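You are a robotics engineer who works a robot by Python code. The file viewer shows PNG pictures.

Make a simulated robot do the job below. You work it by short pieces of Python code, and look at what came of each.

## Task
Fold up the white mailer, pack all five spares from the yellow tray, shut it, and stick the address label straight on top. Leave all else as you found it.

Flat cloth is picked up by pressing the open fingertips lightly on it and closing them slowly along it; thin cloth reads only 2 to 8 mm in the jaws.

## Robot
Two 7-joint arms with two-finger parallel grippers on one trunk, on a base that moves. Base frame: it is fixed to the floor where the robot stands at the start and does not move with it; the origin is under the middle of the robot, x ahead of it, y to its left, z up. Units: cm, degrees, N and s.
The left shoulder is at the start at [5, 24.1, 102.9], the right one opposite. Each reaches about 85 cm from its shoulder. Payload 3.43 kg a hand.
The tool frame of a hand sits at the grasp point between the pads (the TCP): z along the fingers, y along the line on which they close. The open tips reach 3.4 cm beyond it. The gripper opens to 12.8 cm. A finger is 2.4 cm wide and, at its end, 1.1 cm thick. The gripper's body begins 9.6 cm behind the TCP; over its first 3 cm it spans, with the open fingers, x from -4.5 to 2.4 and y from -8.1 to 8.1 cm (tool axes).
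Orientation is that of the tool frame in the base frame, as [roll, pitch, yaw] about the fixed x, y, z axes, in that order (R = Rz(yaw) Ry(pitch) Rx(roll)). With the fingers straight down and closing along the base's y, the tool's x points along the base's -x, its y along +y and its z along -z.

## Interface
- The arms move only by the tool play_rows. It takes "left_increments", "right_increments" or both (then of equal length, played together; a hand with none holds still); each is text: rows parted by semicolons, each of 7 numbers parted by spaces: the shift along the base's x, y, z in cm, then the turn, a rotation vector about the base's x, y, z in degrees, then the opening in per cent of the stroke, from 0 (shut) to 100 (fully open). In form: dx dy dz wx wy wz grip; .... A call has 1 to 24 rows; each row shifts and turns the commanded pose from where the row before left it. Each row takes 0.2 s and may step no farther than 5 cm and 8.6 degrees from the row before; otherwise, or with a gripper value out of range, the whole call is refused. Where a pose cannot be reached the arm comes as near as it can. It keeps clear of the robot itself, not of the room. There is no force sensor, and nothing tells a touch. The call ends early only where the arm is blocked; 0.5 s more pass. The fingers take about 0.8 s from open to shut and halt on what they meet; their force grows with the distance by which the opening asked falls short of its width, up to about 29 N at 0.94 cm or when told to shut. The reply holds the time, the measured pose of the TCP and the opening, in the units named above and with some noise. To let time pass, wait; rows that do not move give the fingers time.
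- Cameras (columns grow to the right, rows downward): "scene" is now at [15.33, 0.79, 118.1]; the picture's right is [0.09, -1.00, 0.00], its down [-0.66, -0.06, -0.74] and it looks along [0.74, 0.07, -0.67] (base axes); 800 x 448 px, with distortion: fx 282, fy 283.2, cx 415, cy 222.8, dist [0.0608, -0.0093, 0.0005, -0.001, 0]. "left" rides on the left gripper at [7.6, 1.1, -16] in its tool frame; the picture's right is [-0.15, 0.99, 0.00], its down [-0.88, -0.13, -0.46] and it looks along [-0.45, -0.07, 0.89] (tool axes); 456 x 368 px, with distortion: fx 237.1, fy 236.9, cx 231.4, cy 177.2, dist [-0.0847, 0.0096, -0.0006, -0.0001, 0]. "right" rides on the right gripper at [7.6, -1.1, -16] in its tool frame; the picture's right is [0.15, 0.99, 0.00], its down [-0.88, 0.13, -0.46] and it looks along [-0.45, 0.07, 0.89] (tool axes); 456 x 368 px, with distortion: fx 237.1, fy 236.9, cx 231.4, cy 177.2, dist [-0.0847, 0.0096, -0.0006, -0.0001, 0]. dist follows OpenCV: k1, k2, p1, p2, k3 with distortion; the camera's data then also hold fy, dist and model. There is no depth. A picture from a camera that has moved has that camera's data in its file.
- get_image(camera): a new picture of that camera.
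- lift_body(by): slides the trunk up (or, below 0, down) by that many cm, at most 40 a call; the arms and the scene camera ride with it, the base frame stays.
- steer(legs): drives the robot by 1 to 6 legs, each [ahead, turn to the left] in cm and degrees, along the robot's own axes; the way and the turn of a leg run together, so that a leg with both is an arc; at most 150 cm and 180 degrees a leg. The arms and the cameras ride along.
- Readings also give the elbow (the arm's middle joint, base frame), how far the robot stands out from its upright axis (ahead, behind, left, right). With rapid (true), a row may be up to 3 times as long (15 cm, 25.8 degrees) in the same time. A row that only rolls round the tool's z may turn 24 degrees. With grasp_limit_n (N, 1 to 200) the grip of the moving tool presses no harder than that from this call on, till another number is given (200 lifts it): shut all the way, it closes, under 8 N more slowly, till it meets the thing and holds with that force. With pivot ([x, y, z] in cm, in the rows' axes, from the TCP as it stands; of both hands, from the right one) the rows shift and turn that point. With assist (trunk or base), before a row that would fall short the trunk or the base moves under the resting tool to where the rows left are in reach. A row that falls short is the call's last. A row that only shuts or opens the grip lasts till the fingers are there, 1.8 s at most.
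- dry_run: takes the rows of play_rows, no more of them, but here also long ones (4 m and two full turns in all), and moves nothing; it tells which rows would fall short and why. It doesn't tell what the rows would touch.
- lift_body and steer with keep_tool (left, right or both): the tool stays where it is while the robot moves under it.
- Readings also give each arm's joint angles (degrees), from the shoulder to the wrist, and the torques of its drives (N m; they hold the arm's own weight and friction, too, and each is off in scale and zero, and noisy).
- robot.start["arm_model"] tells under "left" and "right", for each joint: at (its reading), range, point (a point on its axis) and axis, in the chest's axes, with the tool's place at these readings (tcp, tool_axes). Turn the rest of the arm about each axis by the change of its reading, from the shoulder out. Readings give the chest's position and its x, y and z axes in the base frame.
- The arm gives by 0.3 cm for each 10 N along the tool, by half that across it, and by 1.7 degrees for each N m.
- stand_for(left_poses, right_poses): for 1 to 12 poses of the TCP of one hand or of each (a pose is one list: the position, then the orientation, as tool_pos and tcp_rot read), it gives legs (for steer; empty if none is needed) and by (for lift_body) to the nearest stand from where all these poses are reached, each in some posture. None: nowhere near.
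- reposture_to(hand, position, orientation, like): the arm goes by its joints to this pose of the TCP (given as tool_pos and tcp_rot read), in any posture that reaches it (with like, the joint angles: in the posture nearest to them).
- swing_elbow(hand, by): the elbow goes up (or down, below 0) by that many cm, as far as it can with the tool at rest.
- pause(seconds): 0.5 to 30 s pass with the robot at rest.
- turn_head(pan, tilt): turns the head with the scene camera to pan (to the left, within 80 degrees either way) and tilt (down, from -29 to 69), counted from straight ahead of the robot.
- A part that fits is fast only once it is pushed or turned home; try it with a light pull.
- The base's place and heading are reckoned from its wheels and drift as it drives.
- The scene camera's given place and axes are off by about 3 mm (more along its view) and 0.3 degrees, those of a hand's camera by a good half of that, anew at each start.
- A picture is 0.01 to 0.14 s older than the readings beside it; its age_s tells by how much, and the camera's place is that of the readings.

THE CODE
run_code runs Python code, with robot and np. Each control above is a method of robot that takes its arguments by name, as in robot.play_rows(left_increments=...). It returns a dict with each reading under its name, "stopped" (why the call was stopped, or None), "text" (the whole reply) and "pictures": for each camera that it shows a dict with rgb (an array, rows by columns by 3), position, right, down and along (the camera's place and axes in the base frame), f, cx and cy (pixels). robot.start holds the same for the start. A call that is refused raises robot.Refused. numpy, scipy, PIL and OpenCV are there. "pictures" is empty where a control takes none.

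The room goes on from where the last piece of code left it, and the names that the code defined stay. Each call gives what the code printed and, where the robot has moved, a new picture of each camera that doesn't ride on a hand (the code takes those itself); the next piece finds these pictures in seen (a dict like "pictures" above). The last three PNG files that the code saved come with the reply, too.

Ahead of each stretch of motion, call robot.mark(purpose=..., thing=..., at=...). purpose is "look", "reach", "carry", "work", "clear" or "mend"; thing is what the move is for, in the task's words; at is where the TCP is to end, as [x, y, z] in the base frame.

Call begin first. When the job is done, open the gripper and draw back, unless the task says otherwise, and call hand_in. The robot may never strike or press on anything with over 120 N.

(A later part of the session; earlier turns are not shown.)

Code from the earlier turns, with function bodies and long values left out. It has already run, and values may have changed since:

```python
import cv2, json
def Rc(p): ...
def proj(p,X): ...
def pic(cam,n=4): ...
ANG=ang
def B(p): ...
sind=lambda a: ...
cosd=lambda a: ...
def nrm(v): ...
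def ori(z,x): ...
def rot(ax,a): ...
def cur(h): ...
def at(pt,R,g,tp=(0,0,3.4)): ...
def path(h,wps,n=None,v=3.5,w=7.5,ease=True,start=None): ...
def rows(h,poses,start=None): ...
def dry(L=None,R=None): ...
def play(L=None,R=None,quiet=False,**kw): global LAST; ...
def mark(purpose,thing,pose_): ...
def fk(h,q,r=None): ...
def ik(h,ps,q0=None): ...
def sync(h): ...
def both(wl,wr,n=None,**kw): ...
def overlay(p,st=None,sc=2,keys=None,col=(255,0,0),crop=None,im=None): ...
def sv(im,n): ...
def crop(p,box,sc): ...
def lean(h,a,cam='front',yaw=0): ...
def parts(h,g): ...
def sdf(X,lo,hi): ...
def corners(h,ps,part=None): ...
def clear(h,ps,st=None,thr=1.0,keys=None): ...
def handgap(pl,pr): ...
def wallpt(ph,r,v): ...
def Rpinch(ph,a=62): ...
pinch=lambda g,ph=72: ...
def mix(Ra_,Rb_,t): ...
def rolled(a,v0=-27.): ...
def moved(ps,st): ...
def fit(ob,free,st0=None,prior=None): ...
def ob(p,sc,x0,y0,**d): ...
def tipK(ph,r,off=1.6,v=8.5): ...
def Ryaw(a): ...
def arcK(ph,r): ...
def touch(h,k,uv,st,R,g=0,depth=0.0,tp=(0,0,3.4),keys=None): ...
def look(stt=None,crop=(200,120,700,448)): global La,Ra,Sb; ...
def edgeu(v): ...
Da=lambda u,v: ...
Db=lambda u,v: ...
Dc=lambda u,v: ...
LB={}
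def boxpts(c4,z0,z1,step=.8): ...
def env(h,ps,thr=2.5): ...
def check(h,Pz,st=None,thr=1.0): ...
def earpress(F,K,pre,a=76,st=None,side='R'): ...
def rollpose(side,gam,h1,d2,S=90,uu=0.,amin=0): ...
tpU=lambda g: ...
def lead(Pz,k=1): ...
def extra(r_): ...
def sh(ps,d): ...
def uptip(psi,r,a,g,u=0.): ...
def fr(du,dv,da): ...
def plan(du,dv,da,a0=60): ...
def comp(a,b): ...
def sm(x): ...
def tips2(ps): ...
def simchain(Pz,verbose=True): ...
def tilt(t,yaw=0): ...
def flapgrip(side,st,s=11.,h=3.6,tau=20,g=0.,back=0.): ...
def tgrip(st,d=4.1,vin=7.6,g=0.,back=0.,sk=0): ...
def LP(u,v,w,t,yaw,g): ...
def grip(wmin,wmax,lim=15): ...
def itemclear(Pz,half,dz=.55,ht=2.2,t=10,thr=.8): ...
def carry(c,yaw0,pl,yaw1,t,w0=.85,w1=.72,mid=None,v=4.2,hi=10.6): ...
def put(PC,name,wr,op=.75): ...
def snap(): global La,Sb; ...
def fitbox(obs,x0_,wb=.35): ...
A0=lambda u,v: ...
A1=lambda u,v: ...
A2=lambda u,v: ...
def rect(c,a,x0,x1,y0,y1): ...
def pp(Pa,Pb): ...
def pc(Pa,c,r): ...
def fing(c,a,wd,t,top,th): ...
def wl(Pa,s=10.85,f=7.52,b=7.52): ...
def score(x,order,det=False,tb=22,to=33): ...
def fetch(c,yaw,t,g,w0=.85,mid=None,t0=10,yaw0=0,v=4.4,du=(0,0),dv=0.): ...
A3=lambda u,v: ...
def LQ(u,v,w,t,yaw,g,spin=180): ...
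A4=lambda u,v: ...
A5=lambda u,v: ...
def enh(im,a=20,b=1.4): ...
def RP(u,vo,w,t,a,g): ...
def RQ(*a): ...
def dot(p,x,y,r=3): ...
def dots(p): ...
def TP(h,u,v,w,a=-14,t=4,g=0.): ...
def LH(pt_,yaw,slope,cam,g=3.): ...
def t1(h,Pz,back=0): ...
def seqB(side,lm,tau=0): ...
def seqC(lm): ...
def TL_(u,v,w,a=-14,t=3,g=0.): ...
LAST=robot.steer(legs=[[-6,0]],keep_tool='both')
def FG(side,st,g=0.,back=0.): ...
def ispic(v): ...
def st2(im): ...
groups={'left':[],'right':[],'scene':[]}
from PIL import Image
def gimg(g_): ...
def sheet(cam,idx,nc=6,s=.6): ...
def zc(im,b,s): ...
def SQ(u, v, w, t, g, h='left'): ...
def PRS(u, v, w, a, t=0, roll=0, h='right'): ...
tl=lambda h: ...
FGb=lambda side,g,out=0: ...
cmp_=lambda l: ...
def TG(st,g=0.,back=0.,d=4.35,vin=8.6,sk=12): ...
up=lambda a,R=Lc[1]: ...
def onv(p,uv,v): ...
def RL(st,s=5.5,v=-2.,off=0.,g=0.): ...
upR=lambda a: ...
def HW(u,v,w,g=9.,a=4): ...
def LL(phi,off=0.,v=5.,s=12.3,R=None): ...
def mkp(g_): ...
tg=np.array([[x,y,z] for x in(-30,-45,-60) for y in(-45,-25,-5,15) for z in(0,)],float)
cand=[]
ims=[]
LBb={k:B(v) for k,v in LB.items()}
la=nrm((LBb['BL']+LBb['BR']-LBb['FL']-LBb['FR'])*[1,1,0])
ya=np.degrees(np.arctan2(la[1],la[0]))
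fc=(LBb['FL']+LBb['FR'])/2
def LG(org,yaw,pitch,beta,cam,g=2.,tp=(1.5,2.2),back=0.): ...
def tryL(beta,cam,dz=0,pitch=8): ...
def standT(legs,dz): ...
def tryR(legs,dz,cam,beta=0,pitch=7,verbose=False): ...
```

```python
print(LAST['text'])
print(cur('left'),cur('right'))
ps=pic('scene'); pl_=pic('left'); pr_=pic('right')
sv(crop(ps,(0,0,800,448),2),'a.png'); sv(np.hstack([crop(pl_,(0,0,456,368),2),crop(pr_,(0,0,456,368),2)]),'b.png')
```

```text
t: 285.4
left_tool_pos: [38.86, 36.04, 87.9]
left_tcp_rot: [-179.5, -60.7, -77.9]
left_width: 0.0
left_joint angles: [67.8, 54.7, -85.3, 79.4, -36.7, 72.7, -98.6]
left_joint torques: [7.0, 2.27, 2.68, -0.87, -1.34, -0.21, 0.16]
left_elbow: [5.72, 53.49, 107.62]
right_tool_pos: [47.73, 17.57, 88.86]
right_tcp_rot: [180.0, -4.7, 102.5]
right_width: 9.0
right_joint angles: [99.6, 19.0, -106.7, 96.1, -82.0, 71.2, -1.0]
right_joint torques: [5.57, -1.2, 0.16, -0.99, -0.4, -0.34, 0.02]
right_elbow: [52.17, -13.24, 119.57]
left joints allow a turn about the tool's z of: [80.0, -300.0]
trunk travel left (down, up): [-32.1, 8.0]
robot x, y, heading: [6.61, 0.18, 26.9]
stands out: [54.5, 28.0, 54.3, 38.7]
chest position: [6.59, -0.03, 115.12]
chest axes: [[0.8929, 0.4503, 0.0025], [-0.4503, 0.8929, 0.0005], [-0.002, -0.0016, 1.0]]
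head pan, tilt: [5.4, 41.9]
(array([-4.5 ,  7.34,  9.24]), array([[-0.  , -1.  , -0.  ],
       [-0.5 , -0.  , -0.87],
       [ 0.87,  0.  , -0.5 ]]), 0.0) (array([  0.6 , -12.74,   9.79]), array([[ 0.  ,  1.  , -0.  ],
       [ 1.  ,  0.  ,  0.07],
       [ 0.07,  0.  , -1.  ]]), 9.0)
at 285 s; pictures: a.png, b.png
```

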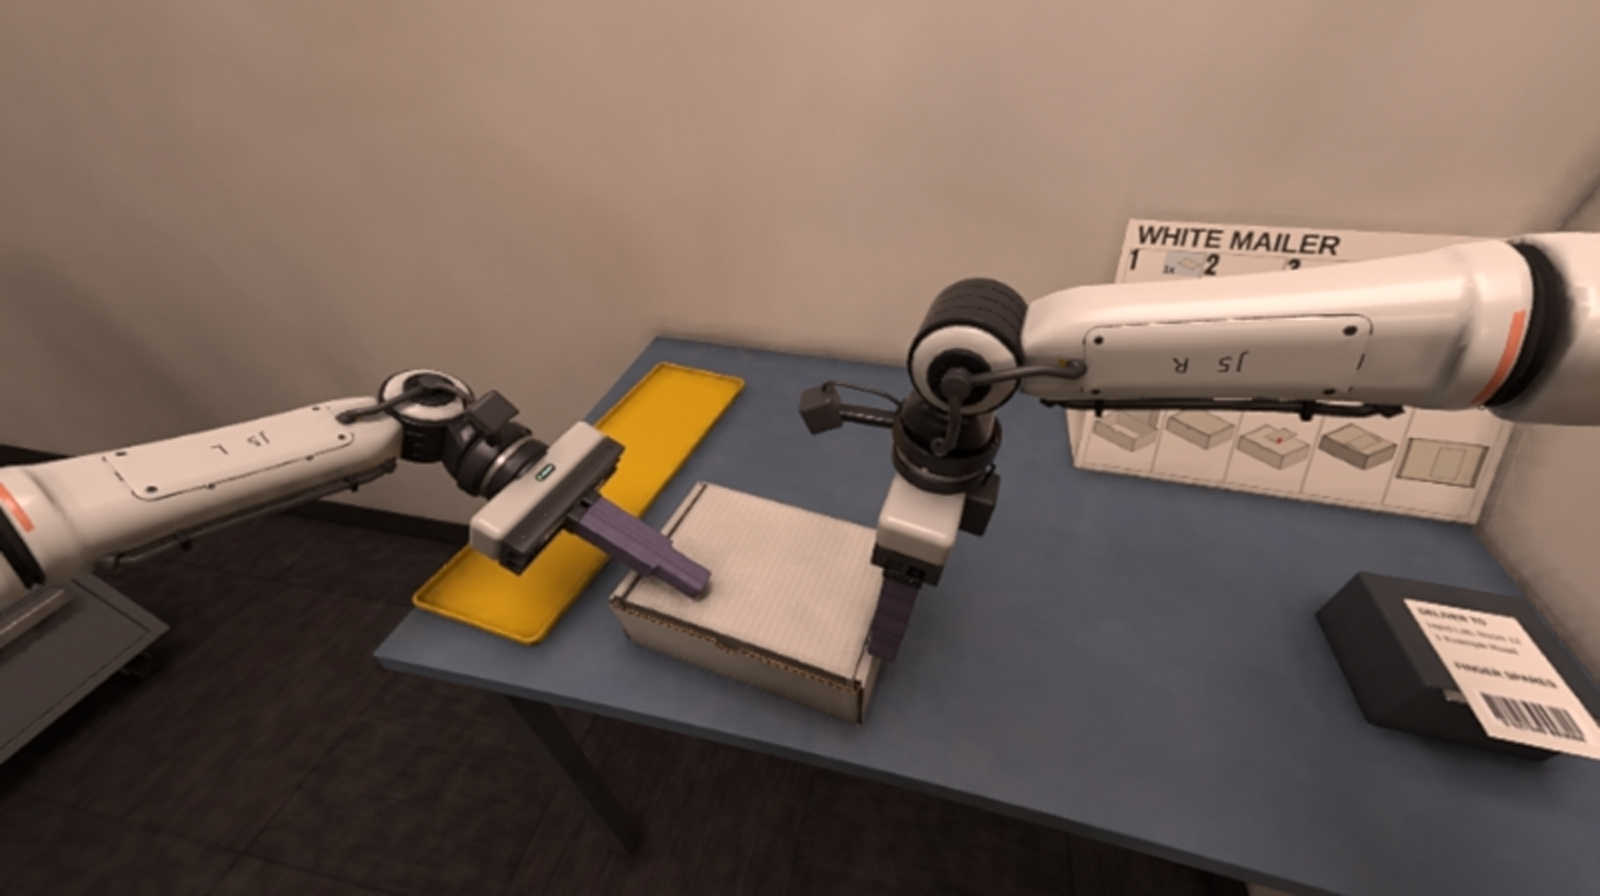

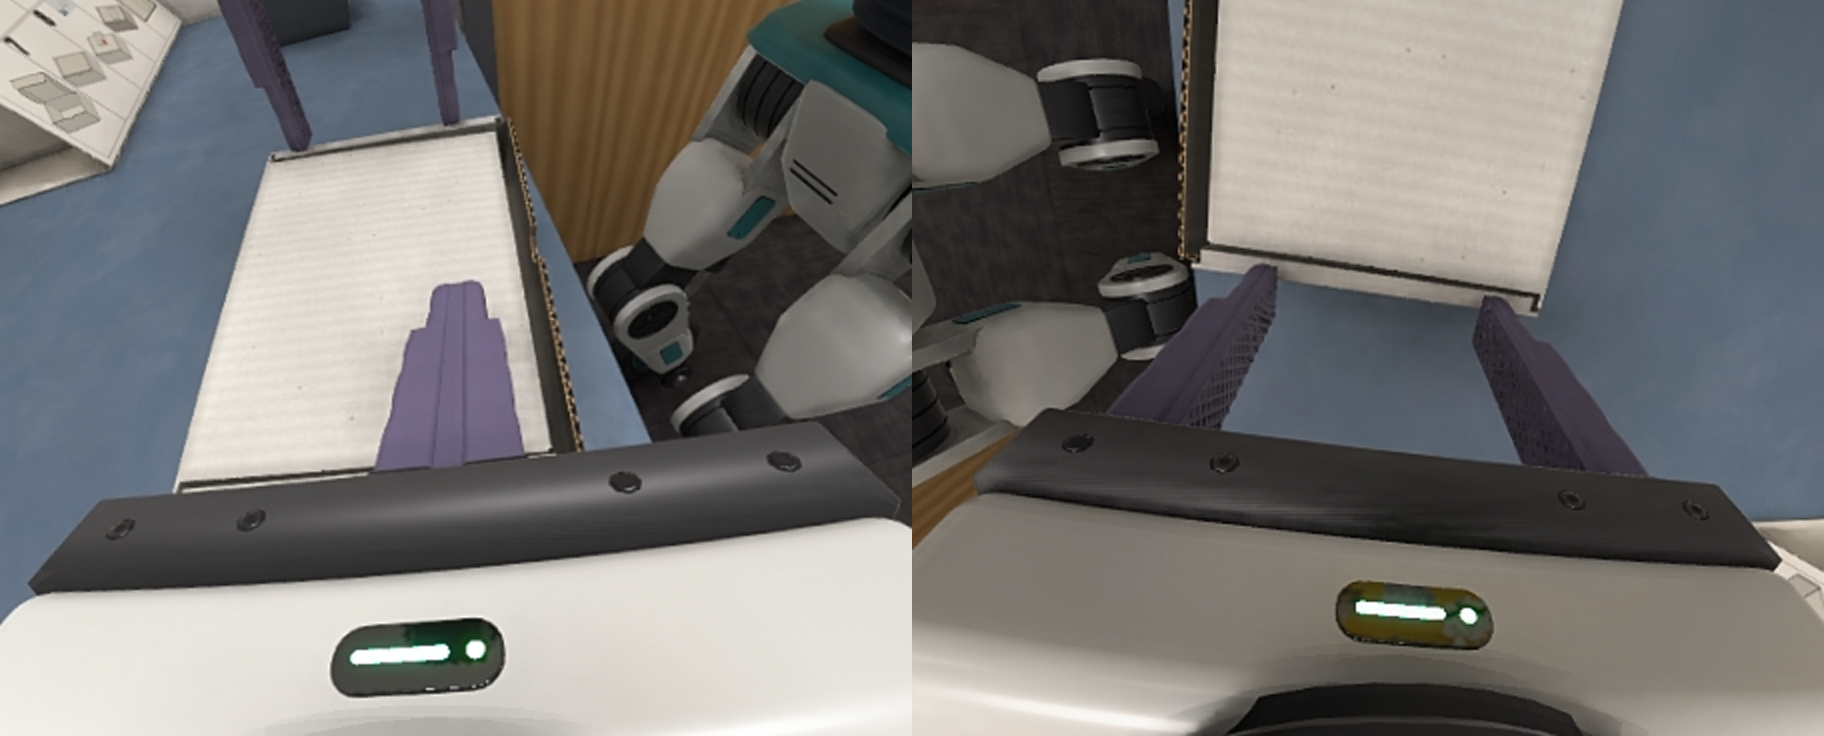

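```python
def tryB(legs,dz,beta,pitch=8,cam=1,verbose=False,Rpk=(2,-22,26)):
    f,stn,fi=standT(legs,dz); Lc=cur('left'); Rc0=cur('right')
    pk=LG(fc,ya,pitch,beta,cam); pl=LG((-5.6,0,8.9),0,8,beta,cam)
    futL=[(np.array([-16,-8,17.]),mix(Lc[1],pk[1],.6),2.),sh(LG(fc,ya,pitch,beta,cam,back=14),(0,0,4)),LG(fc,ya,pitch,beta,cam,back=5),pk,sh(pk,(-3,0,4)),sh(pk,(-8,20,5)),sh(pl,(0,-8,4)),pl,pl,LG((-5.6,0,8.9),0,8,beta,cam,back=5)]
    Rp=at(Rpk,lean('right',20,'top'),0.); Rq=at((3.5,-1,7.3),lean('right',25,'top'),0.)
    futR=[Rp]*7+[sh(Rq,(0,-4,8)),Rq,Rq]
    PL=[sh(Lc,(0,1,6))]+[f(p_) for p_ in futL]; PR=[sh(Rc0,(0,0,8))]+[f(p_) for p_ in futR]
    o=robot.dry_run(left_increments='; '.join(rows('left',PL)),right_increments='; '.join(rows('right',PR)))
    if verbose:
        for h,Pz in(('left',PL),('right',PR)):
            q=None; prev=cur(h)
            for p_ in Pz:
                for t in(.33,.66,1): q,e=ik(h,(prev[0]*(1-t)+p_[0]*t,mix(prev[1],p_[1],t),0),q)
                prev=p_; print(h,q.round(0),round(e,1),fi(fk(h,q)[2][3]).round(0))
    return o['text'][:200],np.round(stn,1)
for legs in ([[0,-12]],[[0,-20]],[[0,-28]],[[-6,-20]],[[-10,-28]]):
    for dz in (0,-8):
        for beta in (-45,-60):
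            print(legs,dz,beta,*tryB(legs,dz,beta))
```

```text
[[0, -12]] 0 -45 left hand would fall short: row 4, 5, 6, 7 (row 4: the arm would meet the robot's body; short by 5.3 cm and 0.0 degrees; another posture of the arm reaches the last pose; with assist the robot looks f [-43.5 -20.7   2.5]
[[0, -12]] 0 -60 left hand would fall short: row 5, 6 (row 5: the arm would meet the robot's body; short by 2.0 cm and 0.0 degrees; another posture of the arm reaches the last pose; with assist the robot looks for a p [-43.5 -20.7   2.5]
[[0, -12]] -8 -45 left hand would fall short: row 2, 3, 4, 5, 6, 7, 8, 9 (row 2: joint 4 at its end (1 is at the shoulder); short by 2.2 cm and 8.0 degrees; another posture of the arm reaches the last pose; with assist [-43.5 -20.7   2.5]
[[0, -12]] -8 -60 left hand would fall short: row 2, 3 (row 2: joint 4 at its end (1 is at the shoulder); short by 0.4 cm and 1.0 degrees; another posture of the arm reaches the last pose; with assist the robot looks f [-43.5 -20.7   2.5]
[[0, -20]] 0 -45 left hand would fall short: row 3, 4, 5, 6, 7, 8 (row 3: joint 4 at its end (1 is at the shoulder); short by 36.2 cm and 45.0 degrees; another posture of the arm reaches the last pose; with assist the [-43.5 -20.7  -5.5]
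[[0, -20]] 0 -60 every row is in reach [-43.5 -20.7  -5.5]
[[0, -20]] -8 -45 left hand would fall short: row 2, 3, 4, 8, 9, 10, 11 (row 2: joint 4 at its end (1 is at the shoulder); short by 3.2 cm and 13.0 degrees; another posture of the arm reaches the last pose; with assist [-43.5 -20.7  -5.5]
[[0, -20]] -8 -60 left hand would fall short: row 2, 3, 4 (row 2: joint 4 at its end (1 is at the shoulder); short by 1.8 cm and 6.0 degrees; another posture of the arm reaches the last pose; with assist the robot look [-43.5 -20.7  -5.5]
[[0, -28]] 0 -45 left hand would fall short: row 3, 4, 5, 6, 7, 8 (row 3: joint 4 at its end (1 is at the shoulder); short by 38.7 cm and 48.0 degrees; another posture of the arm reaches the last pose; with assist the [-43.5 -20.7 -13.5]
[[0, -28]] 0 -60 right hand would fall short: row 10, 11 (row 10: the arm would meet the robot's body; short by 8.8 cm and 0.0 degrees; no clear posture reaches the last pose from here; it does with the tool turned by [-43.5 -20.7 -13.5]
[[0, -28]] -8 -45 left hand would fall short: row 2, 3, 4, 5, 6, 7, 8, 9 (row 2: joint 4 at its end (1 is at the shoulder); short by 4.5 cm and 16.0 degrees; another posture of the arm reaches the last pose; with assis [-43.5 -20.7 -13.5]
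[[0, -28]] -8 -60 left hand would fall short: row 2, 3, 4, 8, 9 (row 2: joint 4 at its end (1 is at the shoulder); short by 2.9 cm and 11.0 degrees; another posture of the arm reaches the last pose; with assist the rob [-43.5 -20.7 -13.5]
[[-6, -20]] 0 -45 left hand would fall short: row 5, 6 (row 5: the arm would meet the robot's body; short by 2.5 cm and 0.0 degrees; another posture of the arm reaches the last pose; with assist the robot looks for a p [-49.4 -21.2  -5.5]
[[-6, -20]] 0 -60 right hand would fall short: row 10, 11 (row 10: the arm would meet the robot's body; short by 6.0 cm and 0.0 degrees; no clear posture reaches the last pose from here; it does with the base 10.0 cm a [-49.4 -21.2  -5.5]
[[-6, -20]] -8 -45 left hand would fall short: row 2, 3, 4 (row 2: joint 4 at its end (1 is at the shoulder); short by 0.6 cm and 3.0 degrees; another posture of the arm reaches the last pose; with assist the robot look [-49.4 -21.2  -5.5]
[[-6, -20]] -8 -60 right hand would fall short: row 10, 11 (row 10: the arm would meet the robot's body; short by 8.2 cm and 0.0 degrees; no clear posture reaches the last pose from here; it does with the base 10.0 cm a [-49.4 -21.2  -5.5]
[[-10, -28]] 0 -45 right hand would fall short: row 9, 10, 11 (row 9: the arm would meet the robot's body; short by 14.9 cm and 4.0 degrees; no clear posture reaches the last pose from here; with assist the robot looks  [-53.4 -20.8 -13.5]
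[[-10, -28]] 0 -60 right hand would fall short: row 9, 10, 11 (row 9: the arm would meet the robot's body; short by 15.1 cm and 4.0 degrees; no clear posture reaches the last pose from here; with assist the robot looks  [-53.4 -20.8 -13.5]
[[-10, -28]] -8 -45 left hand would fall short: row 3, 4 (row 3: joint 4 at its end (1 is at the shoulder); short by 38.7 cm and 48.0 degrees; another posture of the arm reaches the last pose; with assist the robot looks [-53.4 -20.8 -13.5]
[[-10, -28]] -8 -60 right hand would fall short: row 2, 3, 4, 5, 6, 7, 8, 9, 10, 11 (row 2: the arm is stretched; short by 1.6 cm and 2.0 degrees; no clear posture reaches the last pose from here; it does with the tool t [-53.4 -20.8 -13.5]
at 285 s; pictures: scene
```

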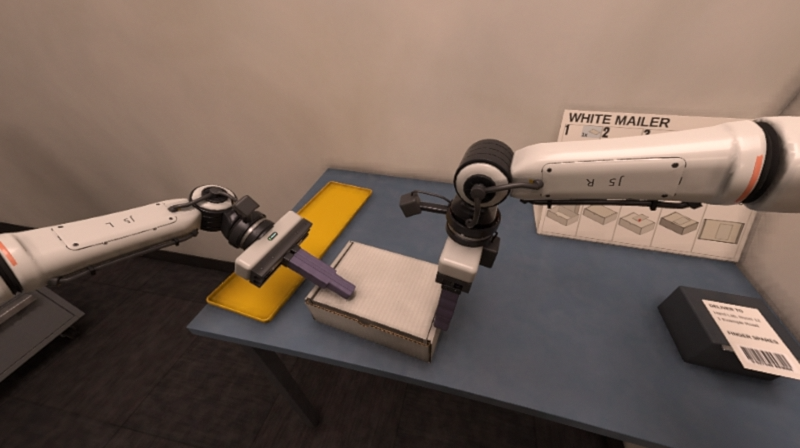

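```python
print(tryB([[0,-20]],0,-60,verbose=True))
for legs in ([[0,-16]],[[0,-18]],[[0,-22]],[[0,-24]],[[-3,-16]],[[-3,-20]],[[2,-20]]):
    for dz in (0,-3,3):
        for beta in (-55,-60,-66):
            t_,s_=tryB(legs,dz,beta); print(legs,dz,beta,t_[:120].replace(' hand would fall short',''))
```

```text
left [ 73.  58. -84.  83. -37.  76. -93.] 0.0 [-16.  26.  32.]
left [  55.   99. -108.  139.   21.   33. -101.] 0.0 [-36.  34.  39.]
left [  56.   13. -104.  107.  140.   53. -165.] 0.0 [-11.   5.  20.]
left [  57.   -1. -106.   80.  135.   44. -151.] 0.0 [-11.  -2.  20.]
left [  57.   -9. -105.   65.  132.   38. -144.] 0.0 [-12.  -7.  20.]
left [  62.   -7. -106.   77.  143.   45. -154.] 0.0 [-10.  -6.  22.]
left [  66.   27. -117.  119.  134.   57. -153.] 0.0 [-9. 12. 25.]
left [  72.   90. -125.  122.   41.   39.  -73.] 0.0 [-32.  33.  36.]
left [  63.   90. -121.  106.   33.   55.  -65.] 0.0 [-32.  33.  36.]
left [  58.   90. -117.  106.   34.   55.  -65.] 0.0 [-32.  33.  36.]
left [  54.   95. -114.  103.   30.   63.  -62.] 0.0 [-34.  34.  37.]
right [ 105.   19. -102.   95.  -76.   79.   -2.] 0.0 [-13. -57.  45.]
right [107.  19. -88.  86. -65.  81. -28.] 0.0 [-13. -57.  46.]
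right [108.  19. -88.  86. -64.  81. -28.] 0.0 [-13. -57.  46.]
right [108.  19. -89.  86. -64.  80. -28.] 0.0 [-14. -57.  47.]
right [108.  19. -89.  86. -64.  80. -28.] 0.0 [-14. -57.  47.]
right [109.  19. -90.  86. -63.  80. -28.] 0.0 [-14. -57.  47.]
right [109.  19. -90.  86. -63.  80. -28.] 0.0 [-14. -57.  47.]
right [109.  19. -91.  86. -63.  79. -29.] 0.0 [-14. -56.  47.]
right [ 97.  -6. -95.  67. -70.  64. -26.] 0.0 [-10. -43.  41.]
right [ 88. -15. -99.  56. -75.  60. -29.] 0.0 [-11. -39.  36.]
right [ 87. -14. -97.  56. -77.  60. -28.] 0.0 [-11. -39.  35.]
('every row is in reach', array([-43.5, -20.7,  -5.5]))
[[0, -16]] 0 -55 every row is in reach
[[0, -16]] 0 -60 every row is in reach
[[0, -16]] 0 -66 every row is in reach
[[0, -16]] -3 -55 left: row 3 (row 3: joint 4 at its end (1 is at the shoulder); short by 35.9 cm and 45.0 degrees; 
[[0, -16]] -3 -60 every row is in reach
[[0, -16]] -3 -66 every row is in reach
[[0, -16]] 3 -55 left: row 5 (row 5: the arm would meet the robot's body; short by 2.0 cm and 0.0 degrees; another 
[[0, -16]] 3 -60 left: row 5 (row 5: the arm would meet the robot's body; short by 1.1 cm and 0.0 degrees; another 
[[0, -16]] 3 -66 every row is in reach
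[[0, -18]] 0 -55 every row is in reach
[[0, -18]] 0 -60 every row is in reach
[[0, -18]] 0 -66 every row is in reach
[[0, -18]] -3 -55 left: row 3 (row 3: joint 4 at its end (1 is at the shoulder); short by 37.1 cm and 47.0 degrees; 
[[0, -18]] -3 -60 every row is in reach
[[0, -18]] -3 -66 every row is in reach
[[0, -18]] 3 -55 left: row 5 (row 5: the arm would meet the robot's body; short by 1.0 cm and 0.0 degrees; another 
[[0, -18]] 3 -60 every row is in reach
[[0, -18]] 3 -66 every row is in reach
[[0, -22]] 0 -55 every row is in reach
[[0, -22]] 0 -60 every row is in reach
[[0, -22]] 0 -66 every row is in reach
[[0, -22]] -3 -55 left: row 2, 3 (row 2: joint 4 at its end (1 is at the shoulder); short by 0.7 cm and 2.0 degrees;
[[0, -22]] -3 -60 left: row 3 (row 3: joint 4 at its end (1 is at the shoulder); short by 36.6 cm and 46.0 degrees; 
[[0, -22]] -3 -66 every row is in reach
[[0, -22]] 3 -55 every row is in reach
[[0, -22]] 3 -60 every row is in reach
[[0, -22]] 3 -66 every row is in reach
[[0, -24]] 0 -55 right: row 10, 11 (row 10: the arm would meet the robot's body; short by 2.6 cm and 0.0 degrees; n
[[0, -24]] 0 -60 right: row 10, 11 (row 10: the arm would meet the robot's body; short by 2.6 cm and 0.0 degrees; n
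[[0, -24]] 0 -66 right: row 10, 11 (row 10: the arm would meet the robot's body; short by 2.6 cm and 0.0 degrees; n
[[0, -24]] -3 -55 left: row 2, 3 (row 2: joint 4 at its end (1 is at the shoulder); short by 0.8 cm and 3.0 degrees;
[[0, -24]] -3 -60 left: row 2, 3 (row 2: joint 4 at its end (1 is at the shoulder); short by 0.3 cm and 1.0 degrees;
[[0, -24]] -3 -66 left: row 3 (row 3: joint 4 at its end (1 is at the shoulder); short by 32.8 cm and 40.0 degrees; 
[[0, -24]] 3 -55 right: row 10, 11 (row 10: the arm would meet the robot's body; short by 2.8 cm and 0.0 degrees; n
[[0, -24]] 3 -60 right: row 10, 11 (row 10: the arm would meet the robot's body; short by 2.8 cm and 0.0 degrees; n
[[0, -24]] 3 -66 right: row 10, 11 (row 10: the arm would meet the robot's body; short by 2.8 cm and 0.0 degrees; n
[[-3, -16]] 0 -55 left: row 5 (row 5: the arm would meet the robot's body; short by 1.1 cm and 0.0 degrees; another 
[[-3, -16]] 0 -60 left: row 5 (row 5: the arm would meet the robot's body; short by 1.3 cm and 0.0 degrees; another 
[[-3, -16]] 0 -66 every row is in reach
[[-3, -16]] -3 -55 every row is in reach
[[-3, -16]] -3 -60 every row is in reach
[[-3, -16]] -3 -66 every row is in reach
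[[-3, -16]] 3 -55 left: row 5 (row 5: the arm would meet the robot's body; short by 2.0 cm and 0.0 degrees; another 
[[-3, -16]] 3 -60 left: row 5 (row 5: the arm would meet the robot's body; short by 0.6 cm and 0.0 degrees; another 
[[-3, -16]] 3 -66 left: row 5, 6 (row 5: the arm would meet the robot's body; short by 0.5 cm and 0.0 degrees; anoth
[[-3, -20]] 0 -55 right: row 10, 11 (row 10: the arm would meet the robot's body; short by 0.9 cm and 0.0 degrees; n
[[-3, -20]] 0 -60 right: row 10, 11 (row 10: the arm would meet the robot's body; short by 0.9 cm and 0.0 degrees; n
[[-3, -20]] 0 -66 right: row 10, 11 (row 10: the arm would meet the robot's body; short by 0.9 cm and 0.0 degrees; n
[[-3, -20]] -3 -55 right: row 10, 11 (row 10: the arm would meet the robot's body; short by 0.6 cm and 0.0 degrees; n
[[-3, -20]] -3 -60 right: row 10, 11 (row 10: the arm would meet the robot's body; short by 0.6 cm and 0.0 degrees; n
[[-3, -20]] -3 -66 right: row 10, 11 (row 10: the arm would meet the robot's body; short by 0.6 cm and 0.0 degrees; n
[[-3, -20]] 3 -55 right: row 10, 11 (row 10: the arm would meet the robot's body; short by 1.4 cm and 0.0 degrees; n
[[-3, -20]] 3 -60 right: row 10, 11 (row 10: the arm would meet the robot's body; short by 1.4 cm and 0.0 degrees; n
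[[-3, -20]] 3 -66 right: row 10, 11 (row 10: the arm would meet the robot's body; short by 1.4 cm and 0.0 degrees; n
[[2, -20]] 0 -55 left: row 3 (row 3: joint 4 at its end (1 is at the shoulder); short by 33.6 cm and 43.0 degrees; 
[[2, -20]] 0 -60 every row is in reach
[[2, -20]] 0 -66 every row is in reach
[[2, -20]] -3 -55 left: row 2, 3 (row 2: joint 4 at its end (1 is at the shoulder); short by 1.4 cm and 5.0 degrees;
[[2, -20]] -3 -60 left: row 2, 3 (row 2: joint 4 at its end (1 is at the shoulder); short by 0.8 cm and 3.0 degrees;
[[2, -20]] -3 -66 left: row 3 (row 3: joint 4 at its end (1 is at the shoulder); short by 36.2 cm and 45.0 degrees; 
[[2, -20]] 3 -55 every row is in reach
[[2, -20]] 3 -60 every row is in reach
[[2, -20]] 3 -66 every row is in reach
at 285 s; pictures: scene
```

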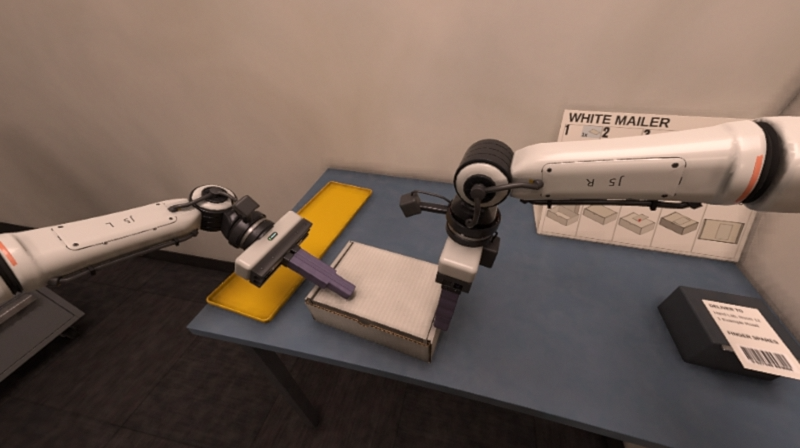

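```python
def LG2(org,yaw,pitch,beta,tl=0.,g=2.,tp=(1.4,2.0),back=0.,tw=0.):
    """left hand pinching the label; tl: extra nose-down tilt of the hand about its x; tw: twist of the label about its long axis"""
    Rl=rot((0,0,1),yaw)@rot((0,1,0),pitch)@rot((1,0,0),tw)
    z=Rl@[cosd(beta),sind(beta),0]; x=Rl@[-sind(beta),cosd(beta),0]
    R=rot(x,tl)@ori(z,x)
    return at(np.array(org)+Rl@[tp[0],tp[1],0]-R[:,2]*back,R,g)
BETA=-62
f,stn,fi=standT([[0,-18]],0)
pk=LG2(fc,ya,3,BETA,6); print(pk, 'low',corners('left',pk,['body','cam'])[:,2].min(), env('left',pk))
pl=LG2((-5.6,0,9.0),0,9,BETA,3,g=0); print(clear('left',pl,thr=2.5),env('left',pl,4), corners('left',pl,['body','cam'])[:,2].min())
Lc=cur('left'); Rc0=cur('right')
P1L=at((-1,-12,17),mix(rot((0,0,1),-18)@Lc[1],pk[1],.75),1.5)
P1R=at((3,-32,29),lean('right',-8,'top'),9.)
print(f(P1L)[0],f(P1R)[0])
PL=path('left',[sh(Lc,(0,0,4)),f(P1L)]); PR=path('right',[sh(Rc0,(0,0,5)),f(P1R)])
PL,PR=both([sh(Lc,(0,0,4)),f(P1L)],[sh(Rc0,(0,0,5)),f(P1R)])
print(len(PL),[handgap(a,b) for a,b in zip(PL,PR)]); check('left',PL); check('right',PR); dry(PL,PR)
futL=path('left',[sh(LG2(fc,ya,3,BETA,6,back=14),(0,0,2)),LG2(fc,ya,3,BETA,6,back=5),pk],start=P1L)
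print(len(futL),[handgap(a,P1R) for a in futL]); check('left',futL)
dry(PL[2::3]+[f(P1L)]+[f(p_) for p_ in futL],PR[2::3]+[f(P1R)])
for h,Pz in(('left',PL+[f(p_) for p_ in futL]),('right',PR)):
    q=None
    for i,p_ in enumerate(Pz):
        q,e=ik(h,p_,q)
        if i%2==0 or i==len(Pz)-1: print(h,i,q.round(0),round(e,1),fi(fk(h,q)[2][3]).round(0),fi(fk(h,q)[2][5]).round(0))
```

```text
(array([  4.58, -53.56,   7.7 ]), array([[ 0.82,  0.11,  0.56],
       [ 0.57, -0.08, -0.82],
       [-0.05,  0.99, -0.13]]), 2.0) low 2.090795565800896 {'disp': 0.9, 'label': 0.7}
{'f+:F': 2.33, 'f-:F': 0.69, 'f+:lid': 1.02, 'f-:lid': -0.02, 'f+:T': 1.8, 'f-:T': 0.22, 'f-:eFL': 0.98, 'f+:SL': 2.25, 'f-:SL': 0.69, 'f+:PL': 2.09, 'f-:PL': 0.59, 'f+:IL': 2.22, 'f-:IL': 0.71, 'f+:DL': 2.23, 'f-:DL': 1.05, 'bodylow': 3.39} {} 3.393978390390764
[-7.82  3.4  17.25] [  4.06 -16.64  32.37]
15 [15.3, 15.3, 15.1, 15.0, 15.1, 15.2, 15.4, 15.7, 16.1, 16.7, 17.4, 18.3, 19.3, 20.4, 21.0]
left 0 {'f+:lid': 0.86, 'f-:lid': 0.86}
right 0 {'f+:lid': 0.59, 'f-:lid': 0.59, 'f-:eFR': -0.13, 'f+:eKR': 0.05, 'f+:SR': -0.35, 'f-:SR': -0.35, 'f+:PR': -0.41, 'f-:PR': -0.41, 'f+:IR': 0.12, 'f-:IR': 0.12, 'f+:DR': 0.54, 'f-:DR': 0.54}
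every row is in reach
15 [19.3, 16.4, 14.0, 12.5, 11.8, 11.7, 10.7, 9.4, 9.1, 9.9, 10.7, 11.5, 12.5, 13.7, 14.4]
left 12 {'bodylow': 2.77}
left 13 {'bodylow': 2.24, 'disp': 1.7, 'label': 0.8}
left 14 {'bodylow': 2.09, 'disp': 0.9, 'label': 0.7}
every row is in reach
left 0 [ 69.  56. -85.  81. -37.  73. -97.] 0.0 [-18.  26.  31.] [ 9. 13. 23.]
left 2 [ 70.  58. -84.  83. -32.  73. -89.] 0.0 [-18.  27.  31.] [ 8. 14. 24.]
left 4 [ 68.  61. -84.  86. -26.  69. -82.] 0.0 [-20.  28.  31.] [ 6. 16. 23.]
left 6 [ 65.  65. -84.  90. -19.  63. -75.] 0.0 [-22.  29.  31.] [ 4. 16. 22.]
left 8 [ 62.  69. -85.  97. -12.  56. -69.] 0.0 [-24.  30.  31.] [ 1. 16. 21.]
left 10 [ 58.  73. -85. 104.  -4.  47. -65.] 0.0 [-26.  31.  31.] [-3. 16. 20.]
left 12 [ 54.  77. -85. 112.   6.  37. -64.] 0.0 [-28.  32.  32.] [-7. 15. 19.]
left 14 [ 50.  79. -84. 119.  16.  30. -67.] 0.0 [-29.  32.  32.] [-10.  13.  19.]
left 16 [ 42.  71. -77. 124.  25.  16. -75.] 0.0 [-27.  31.  29.] [-11.   7.  19.]
left 18 [ 26.  54. -61. 126.  24.  -3. -79.] 0.0 [-26.  26.  20.] [-13.  -0.  18.]
left 20 [ 19.  36. -56. 124.  17. -17. -78.] 0.0 [-26.  19.  13.] [-14.  -8.  17.]
left 22 [ 14.  20. -55. 117.   8. -24. -78.] 0.0 [-28.  11.   9.] [-15. -15.  16.]
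left 24 [ 10.   5. -55. 108.  -0. -27. -77.] 0.0 [-31.   4.   7.] [-16. -22.  15.]
left 26 [ 13.  -5. -54.  92.  -3. -21. -76.] 0.0 [-29.  -2.   8.] [-14. -27.  12.]
left 28 [ 22. -15. -53.  71.  -4. -13. -74.] 0.0 [-25.  -7.  10.] [-10. -33.  11.]
left 29 [ 24. -17. -53.  65.  -6. -11. -72.] 0.0 [-25.  -9.  11.] [ -9. -34.  11.]
right 0 [  99.   19. -107.   95.  -82.   72.   -1.] 0.0 [-11. -55.  41.] [  0. -28.  34.]
right 2 [ 102.   19. -104.   96.  -79.   75.   -2.] 0.0 [-11. -55.  43.] [  0. -28.  38.]
right 4 [ 105.   18. -102.   94.  -76.   80.   -5.] 0.0 [-12. -55.  44.] [  1. -28.  41.]
right 6 [ 108.   17. -100.   92.  -73.   85.   -9.] 0.0 [-12. -54.  46.] [  1. -27.  44.]
right 8 [ 111.   16. -100.   89.  -70.   89.  -15.] 0.0 [-12. -54.  48.] [  1. -27.  47.]
right 10 [ 115.   16. -100.   85.  -67.   93.  -21.] 0.0 [-13. -53.  50.] [  2. -27.  50.]
right 12 [ 119.   15. -101.   81.  -65.   97.  -27.] 0.0 [-14. -53.  52.] [  3. -28.  53.]
right 14 [ 123.   14. -103.   78.  -63.   99.  -33.] 0.0 [-15. -53.  53.] [  3. -28.  56.]
at 285 s; pictures: scene
```

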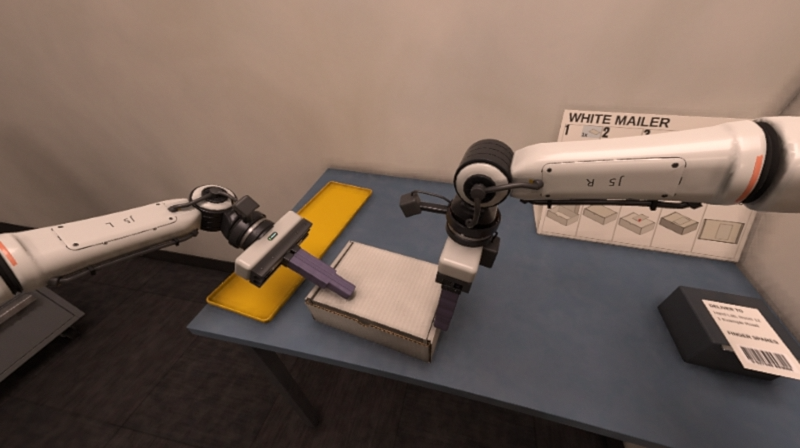

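```python
mark('clear','mailer lid',PL[-1])
play(PL,PR)
ps=pic('scene'); pl_=pic('left'); pr_=pic('right')
sv(overlay(ps,None,4,crop=(250,200,500,400)),'a.png'); sv(np.hstack([crop(pl_,(0,0,456,368),2),crop(pr_,(0,0,456,368),2)]),'b.png')
```

```text
left tcp [-7.56  3.3  17.15] err [ 0.26 -0.1  -0.1 ] rot err [-0.07  0.12  0.21] w 1.42 q [48.3, 78.9, -82.1, 119.4, 15.6, 29.0, -66.9] tau [5.74, 5.6, 6.06, 2.07, 0.27, 0.68, 0.15]
right tcp [  4.07 -16.48  32.37] err [0.01 0.16 0.  ] rot err [-0.13  0.06 -0.32] w 9.02 q [118.6, 14.7, -96.5, 78.4, -67.3, 103.6, -30.5] tau [13.12, 0.65, 5.4, -2.54, -0.08, 0.09, -0.05]
at 290 s; pictures: scene, a.png, b.png
```

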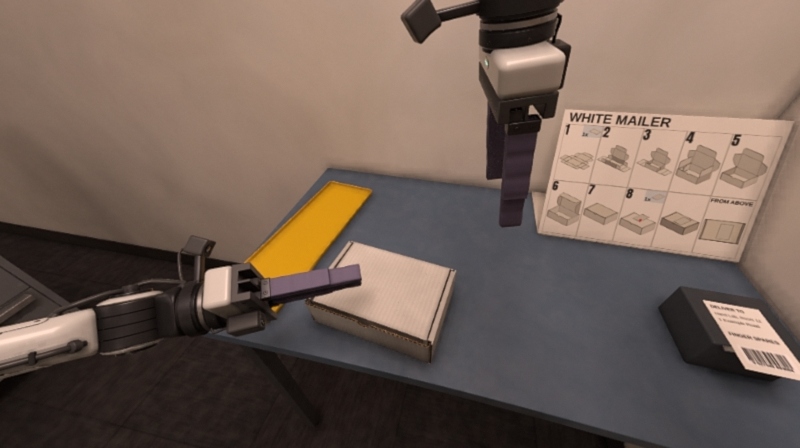

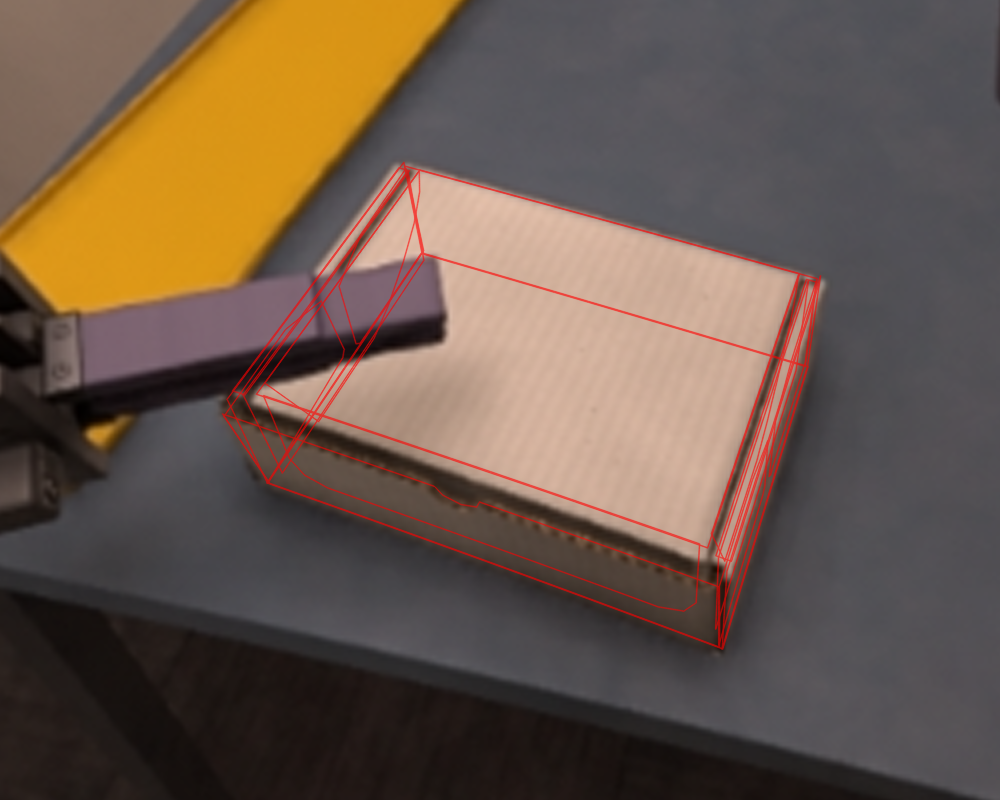

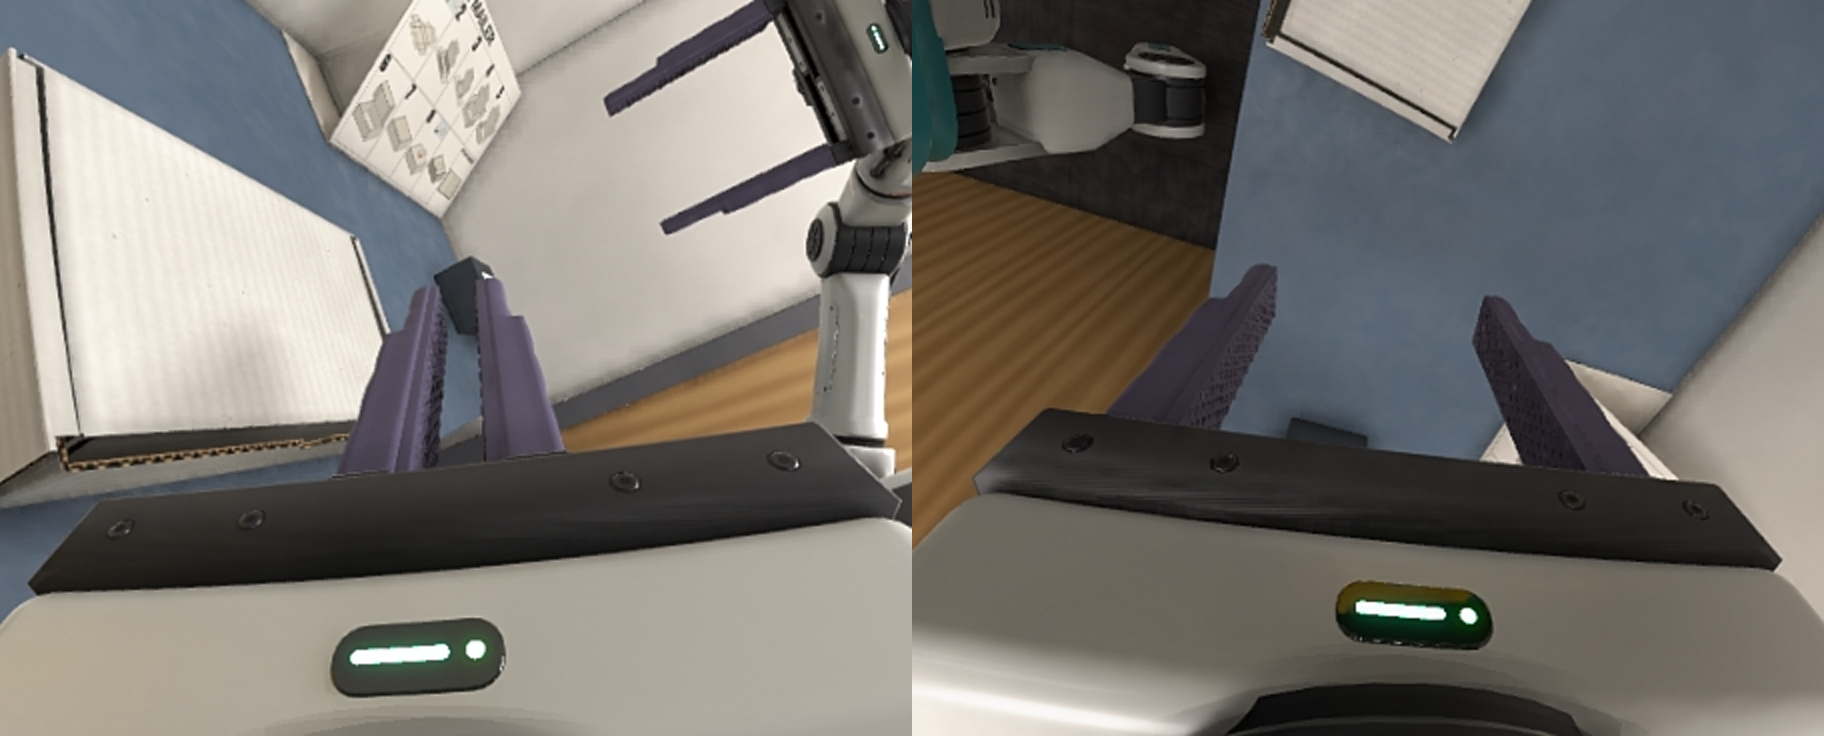

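```python
ps=pic('scene',10); pl_=pic('left',6)
ps0,pl0,pr0=ps,pl_,pic('right',6)
sv(overlay(pl_,None,4,keys=['lid','F','SL','SR'],crop=(0,10,230,260)),'a.png')
sv(crop(ps,(590,170,760,265),9),'b.png')
sv(crop(ps,(650,275,800,390),9),'c.png')
```

```text
at 290 s; pictures: a.png, b.png, c.png
```

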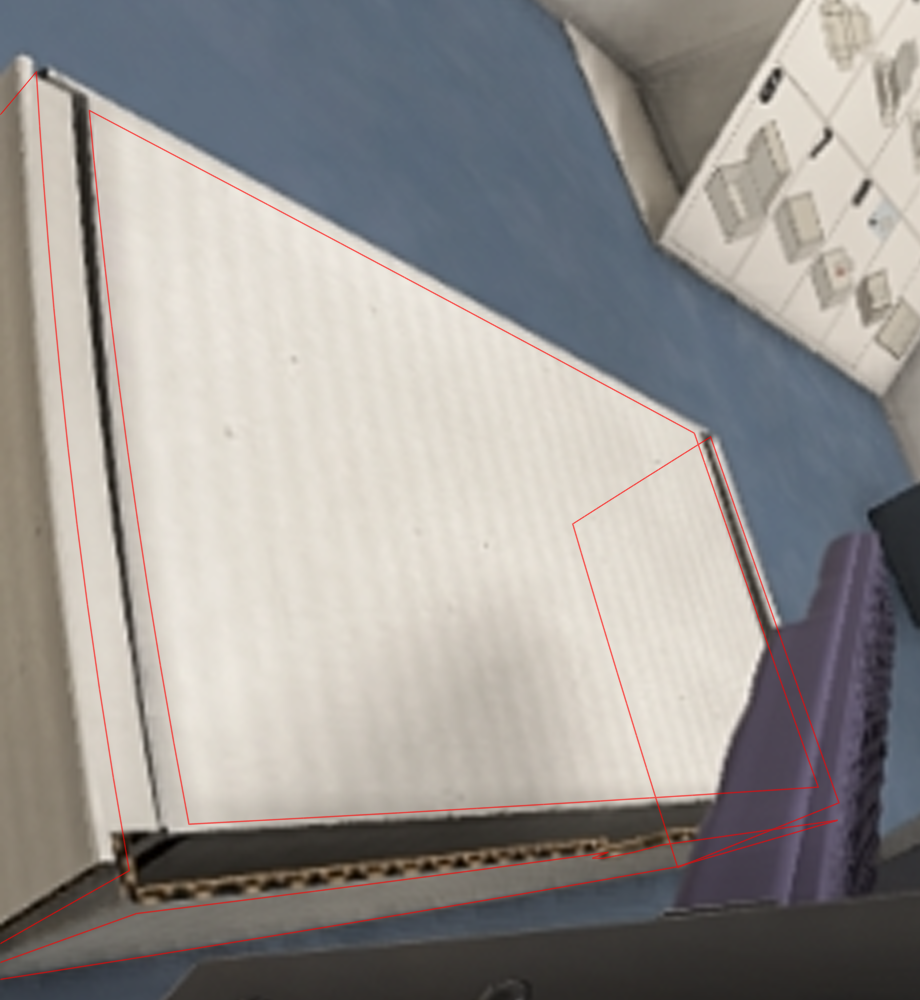

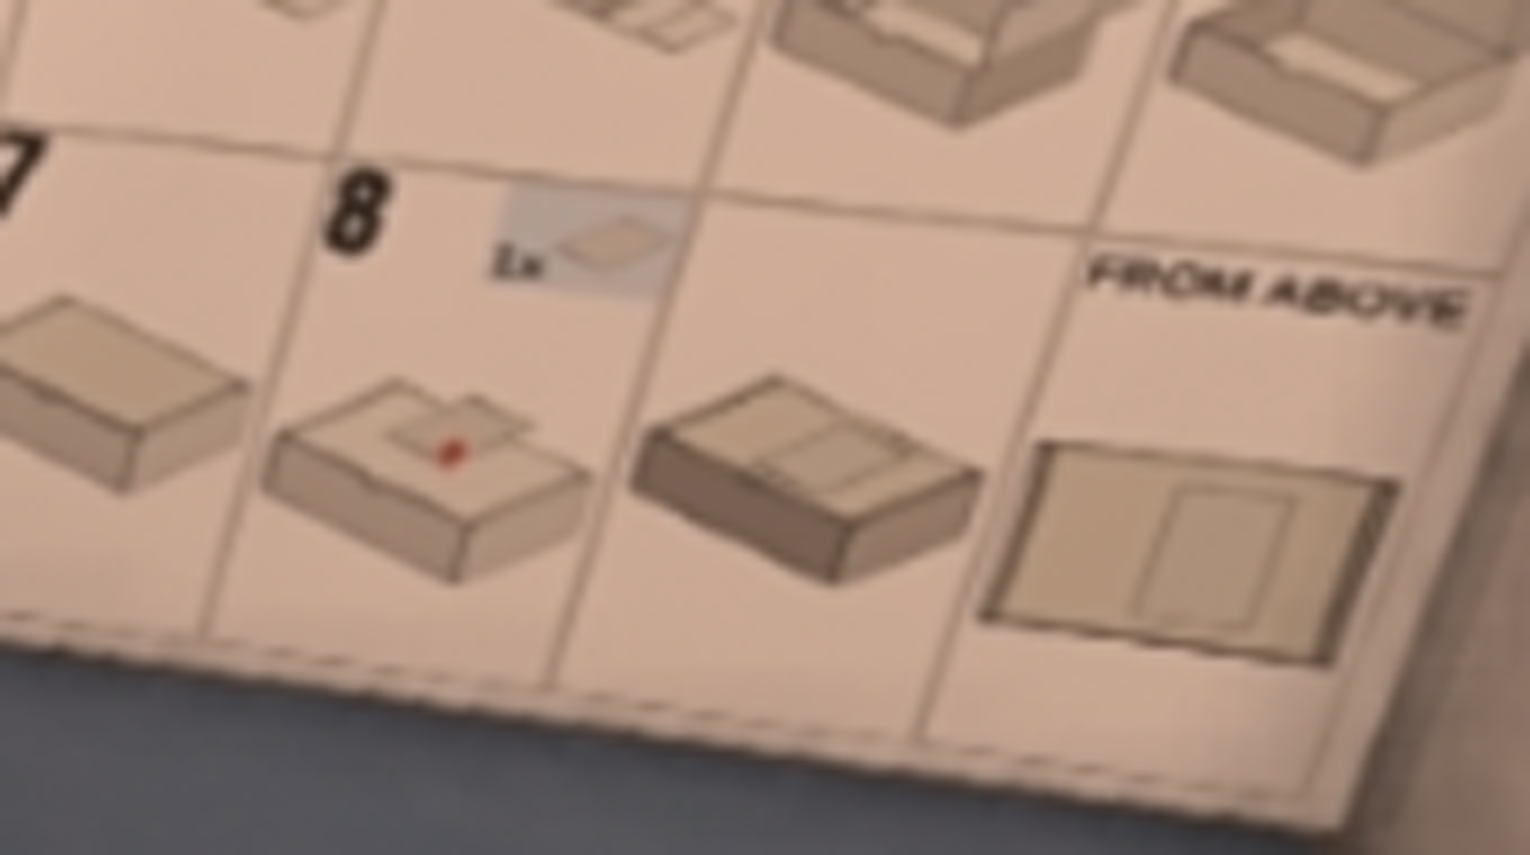

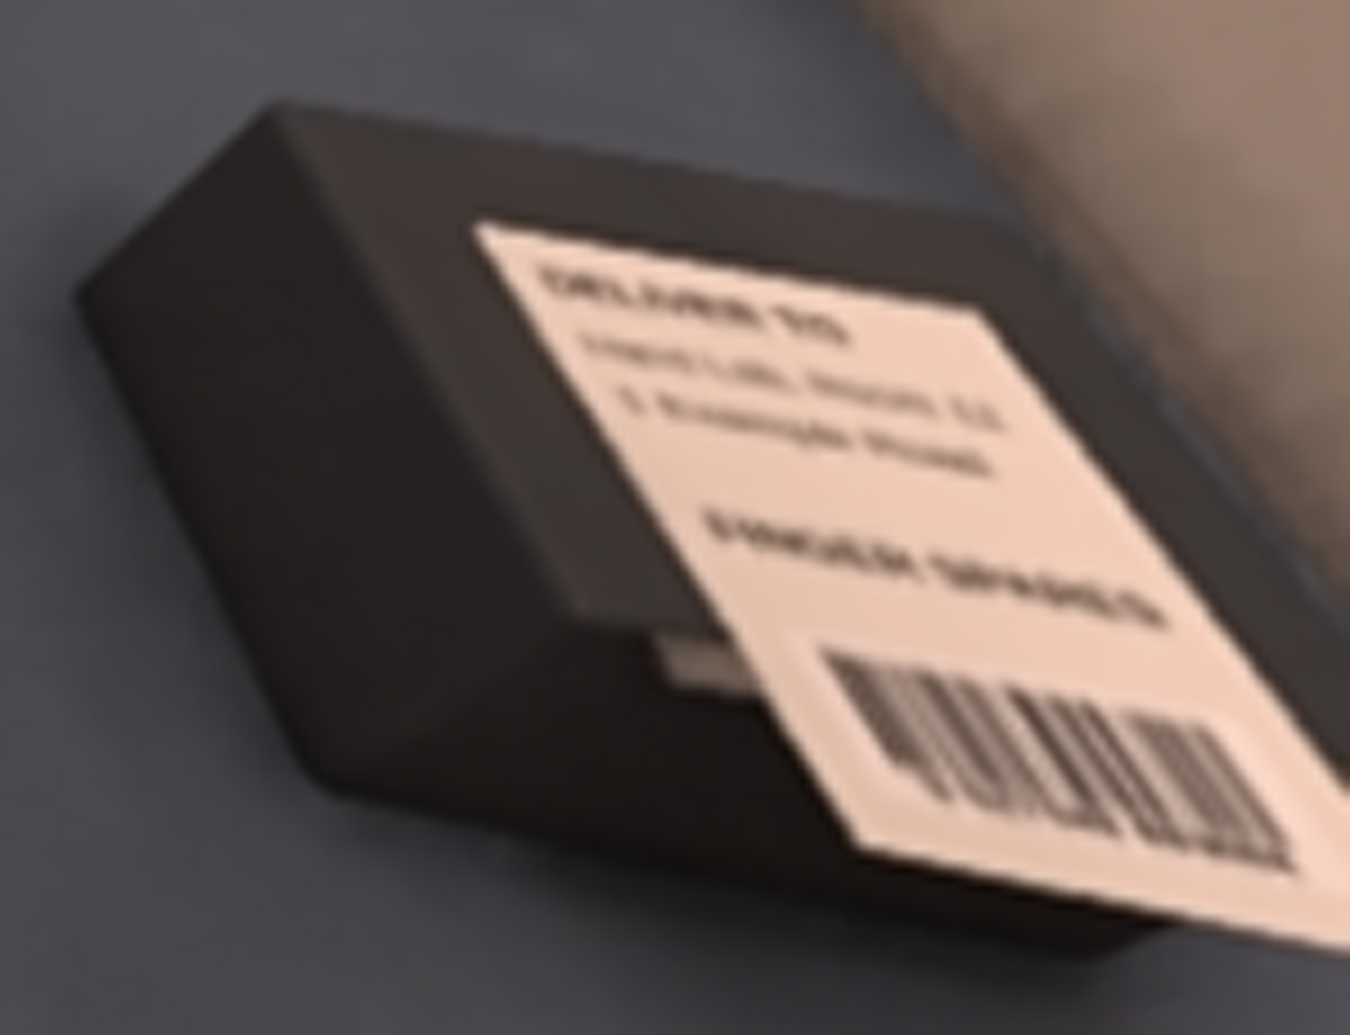

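```python
mark('reach','address label',P1L)
LAST=robot.steer(legs=[[0,-18]])
print(LAST['text'])
sync('left'); sync('right'); print(cur('left')[0],cur('right')[0],P1L[0],P1R[0])
ps=pic('scene',10); pl_=pic('left',6); pr_=pic('right',6)
ps1,pl1,pr1=ps,pl_,pr_
sv(overlay(ps,None,2,keys=['lid','F','SL','SR']),'a.png'); sv(np.hstack([crop(pl_,(0,0,456,368),2),crop(pr_,(0,0,456,368),2)]),'b.png')
```

```text
t: 291.1
left_tool_pos: [44.79, 20.56, 95.3]
left_tcp_rot: [94.6, -21.1, 29.6]
left_width: 1.42
left_joint angles: [48.5, 79.0, -82.1, 119.5, 15.4, 29.0, -66.5]
left_joint torques: [5.32, 5.19, 6.07, 2.15, 0.29, 0.67, 0.16]
left_elbow: [9.93, 55.44, 110.02]
right_tool_pos: [54.25, -0.48, 110.38]
right_tcp_rot: [180.0, 8.2, 101.8]
right_width: 9.02
right_joint angles: [118.6, 14.7, -96.4, 78.4, -67.3, 103.6, -30.5]
right_joint torques: [13.1, 0.42, 5.07, -3.31, -0.11, 0.19, 0.01]
right_elbow: [42.76, -24.9, 129.5]
trunk travel left (down, up): [-32.2, 7.9]
robot x, y, heading: [7.01, -0.01, 8.7]
stands out: [53.4, 28.0, 60.5, 36.4]
chest position: [6.7, 0.16, 114.98]
chest axes: [[0.9893, 0.146, 0.0002], [-0.146, 0.9893, -0.0003], [-0.0002, 0.0003, 1.0]]
head pan, tilt: [5.4, 41.9]
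[-1.89 -9.1  17.19] [  2.98 -31.47  32.42] [-2.11 -8.8  17.25] [  3.   -31.53  32.37]
at 291 s; pictures: scene, a.png, b.png
```

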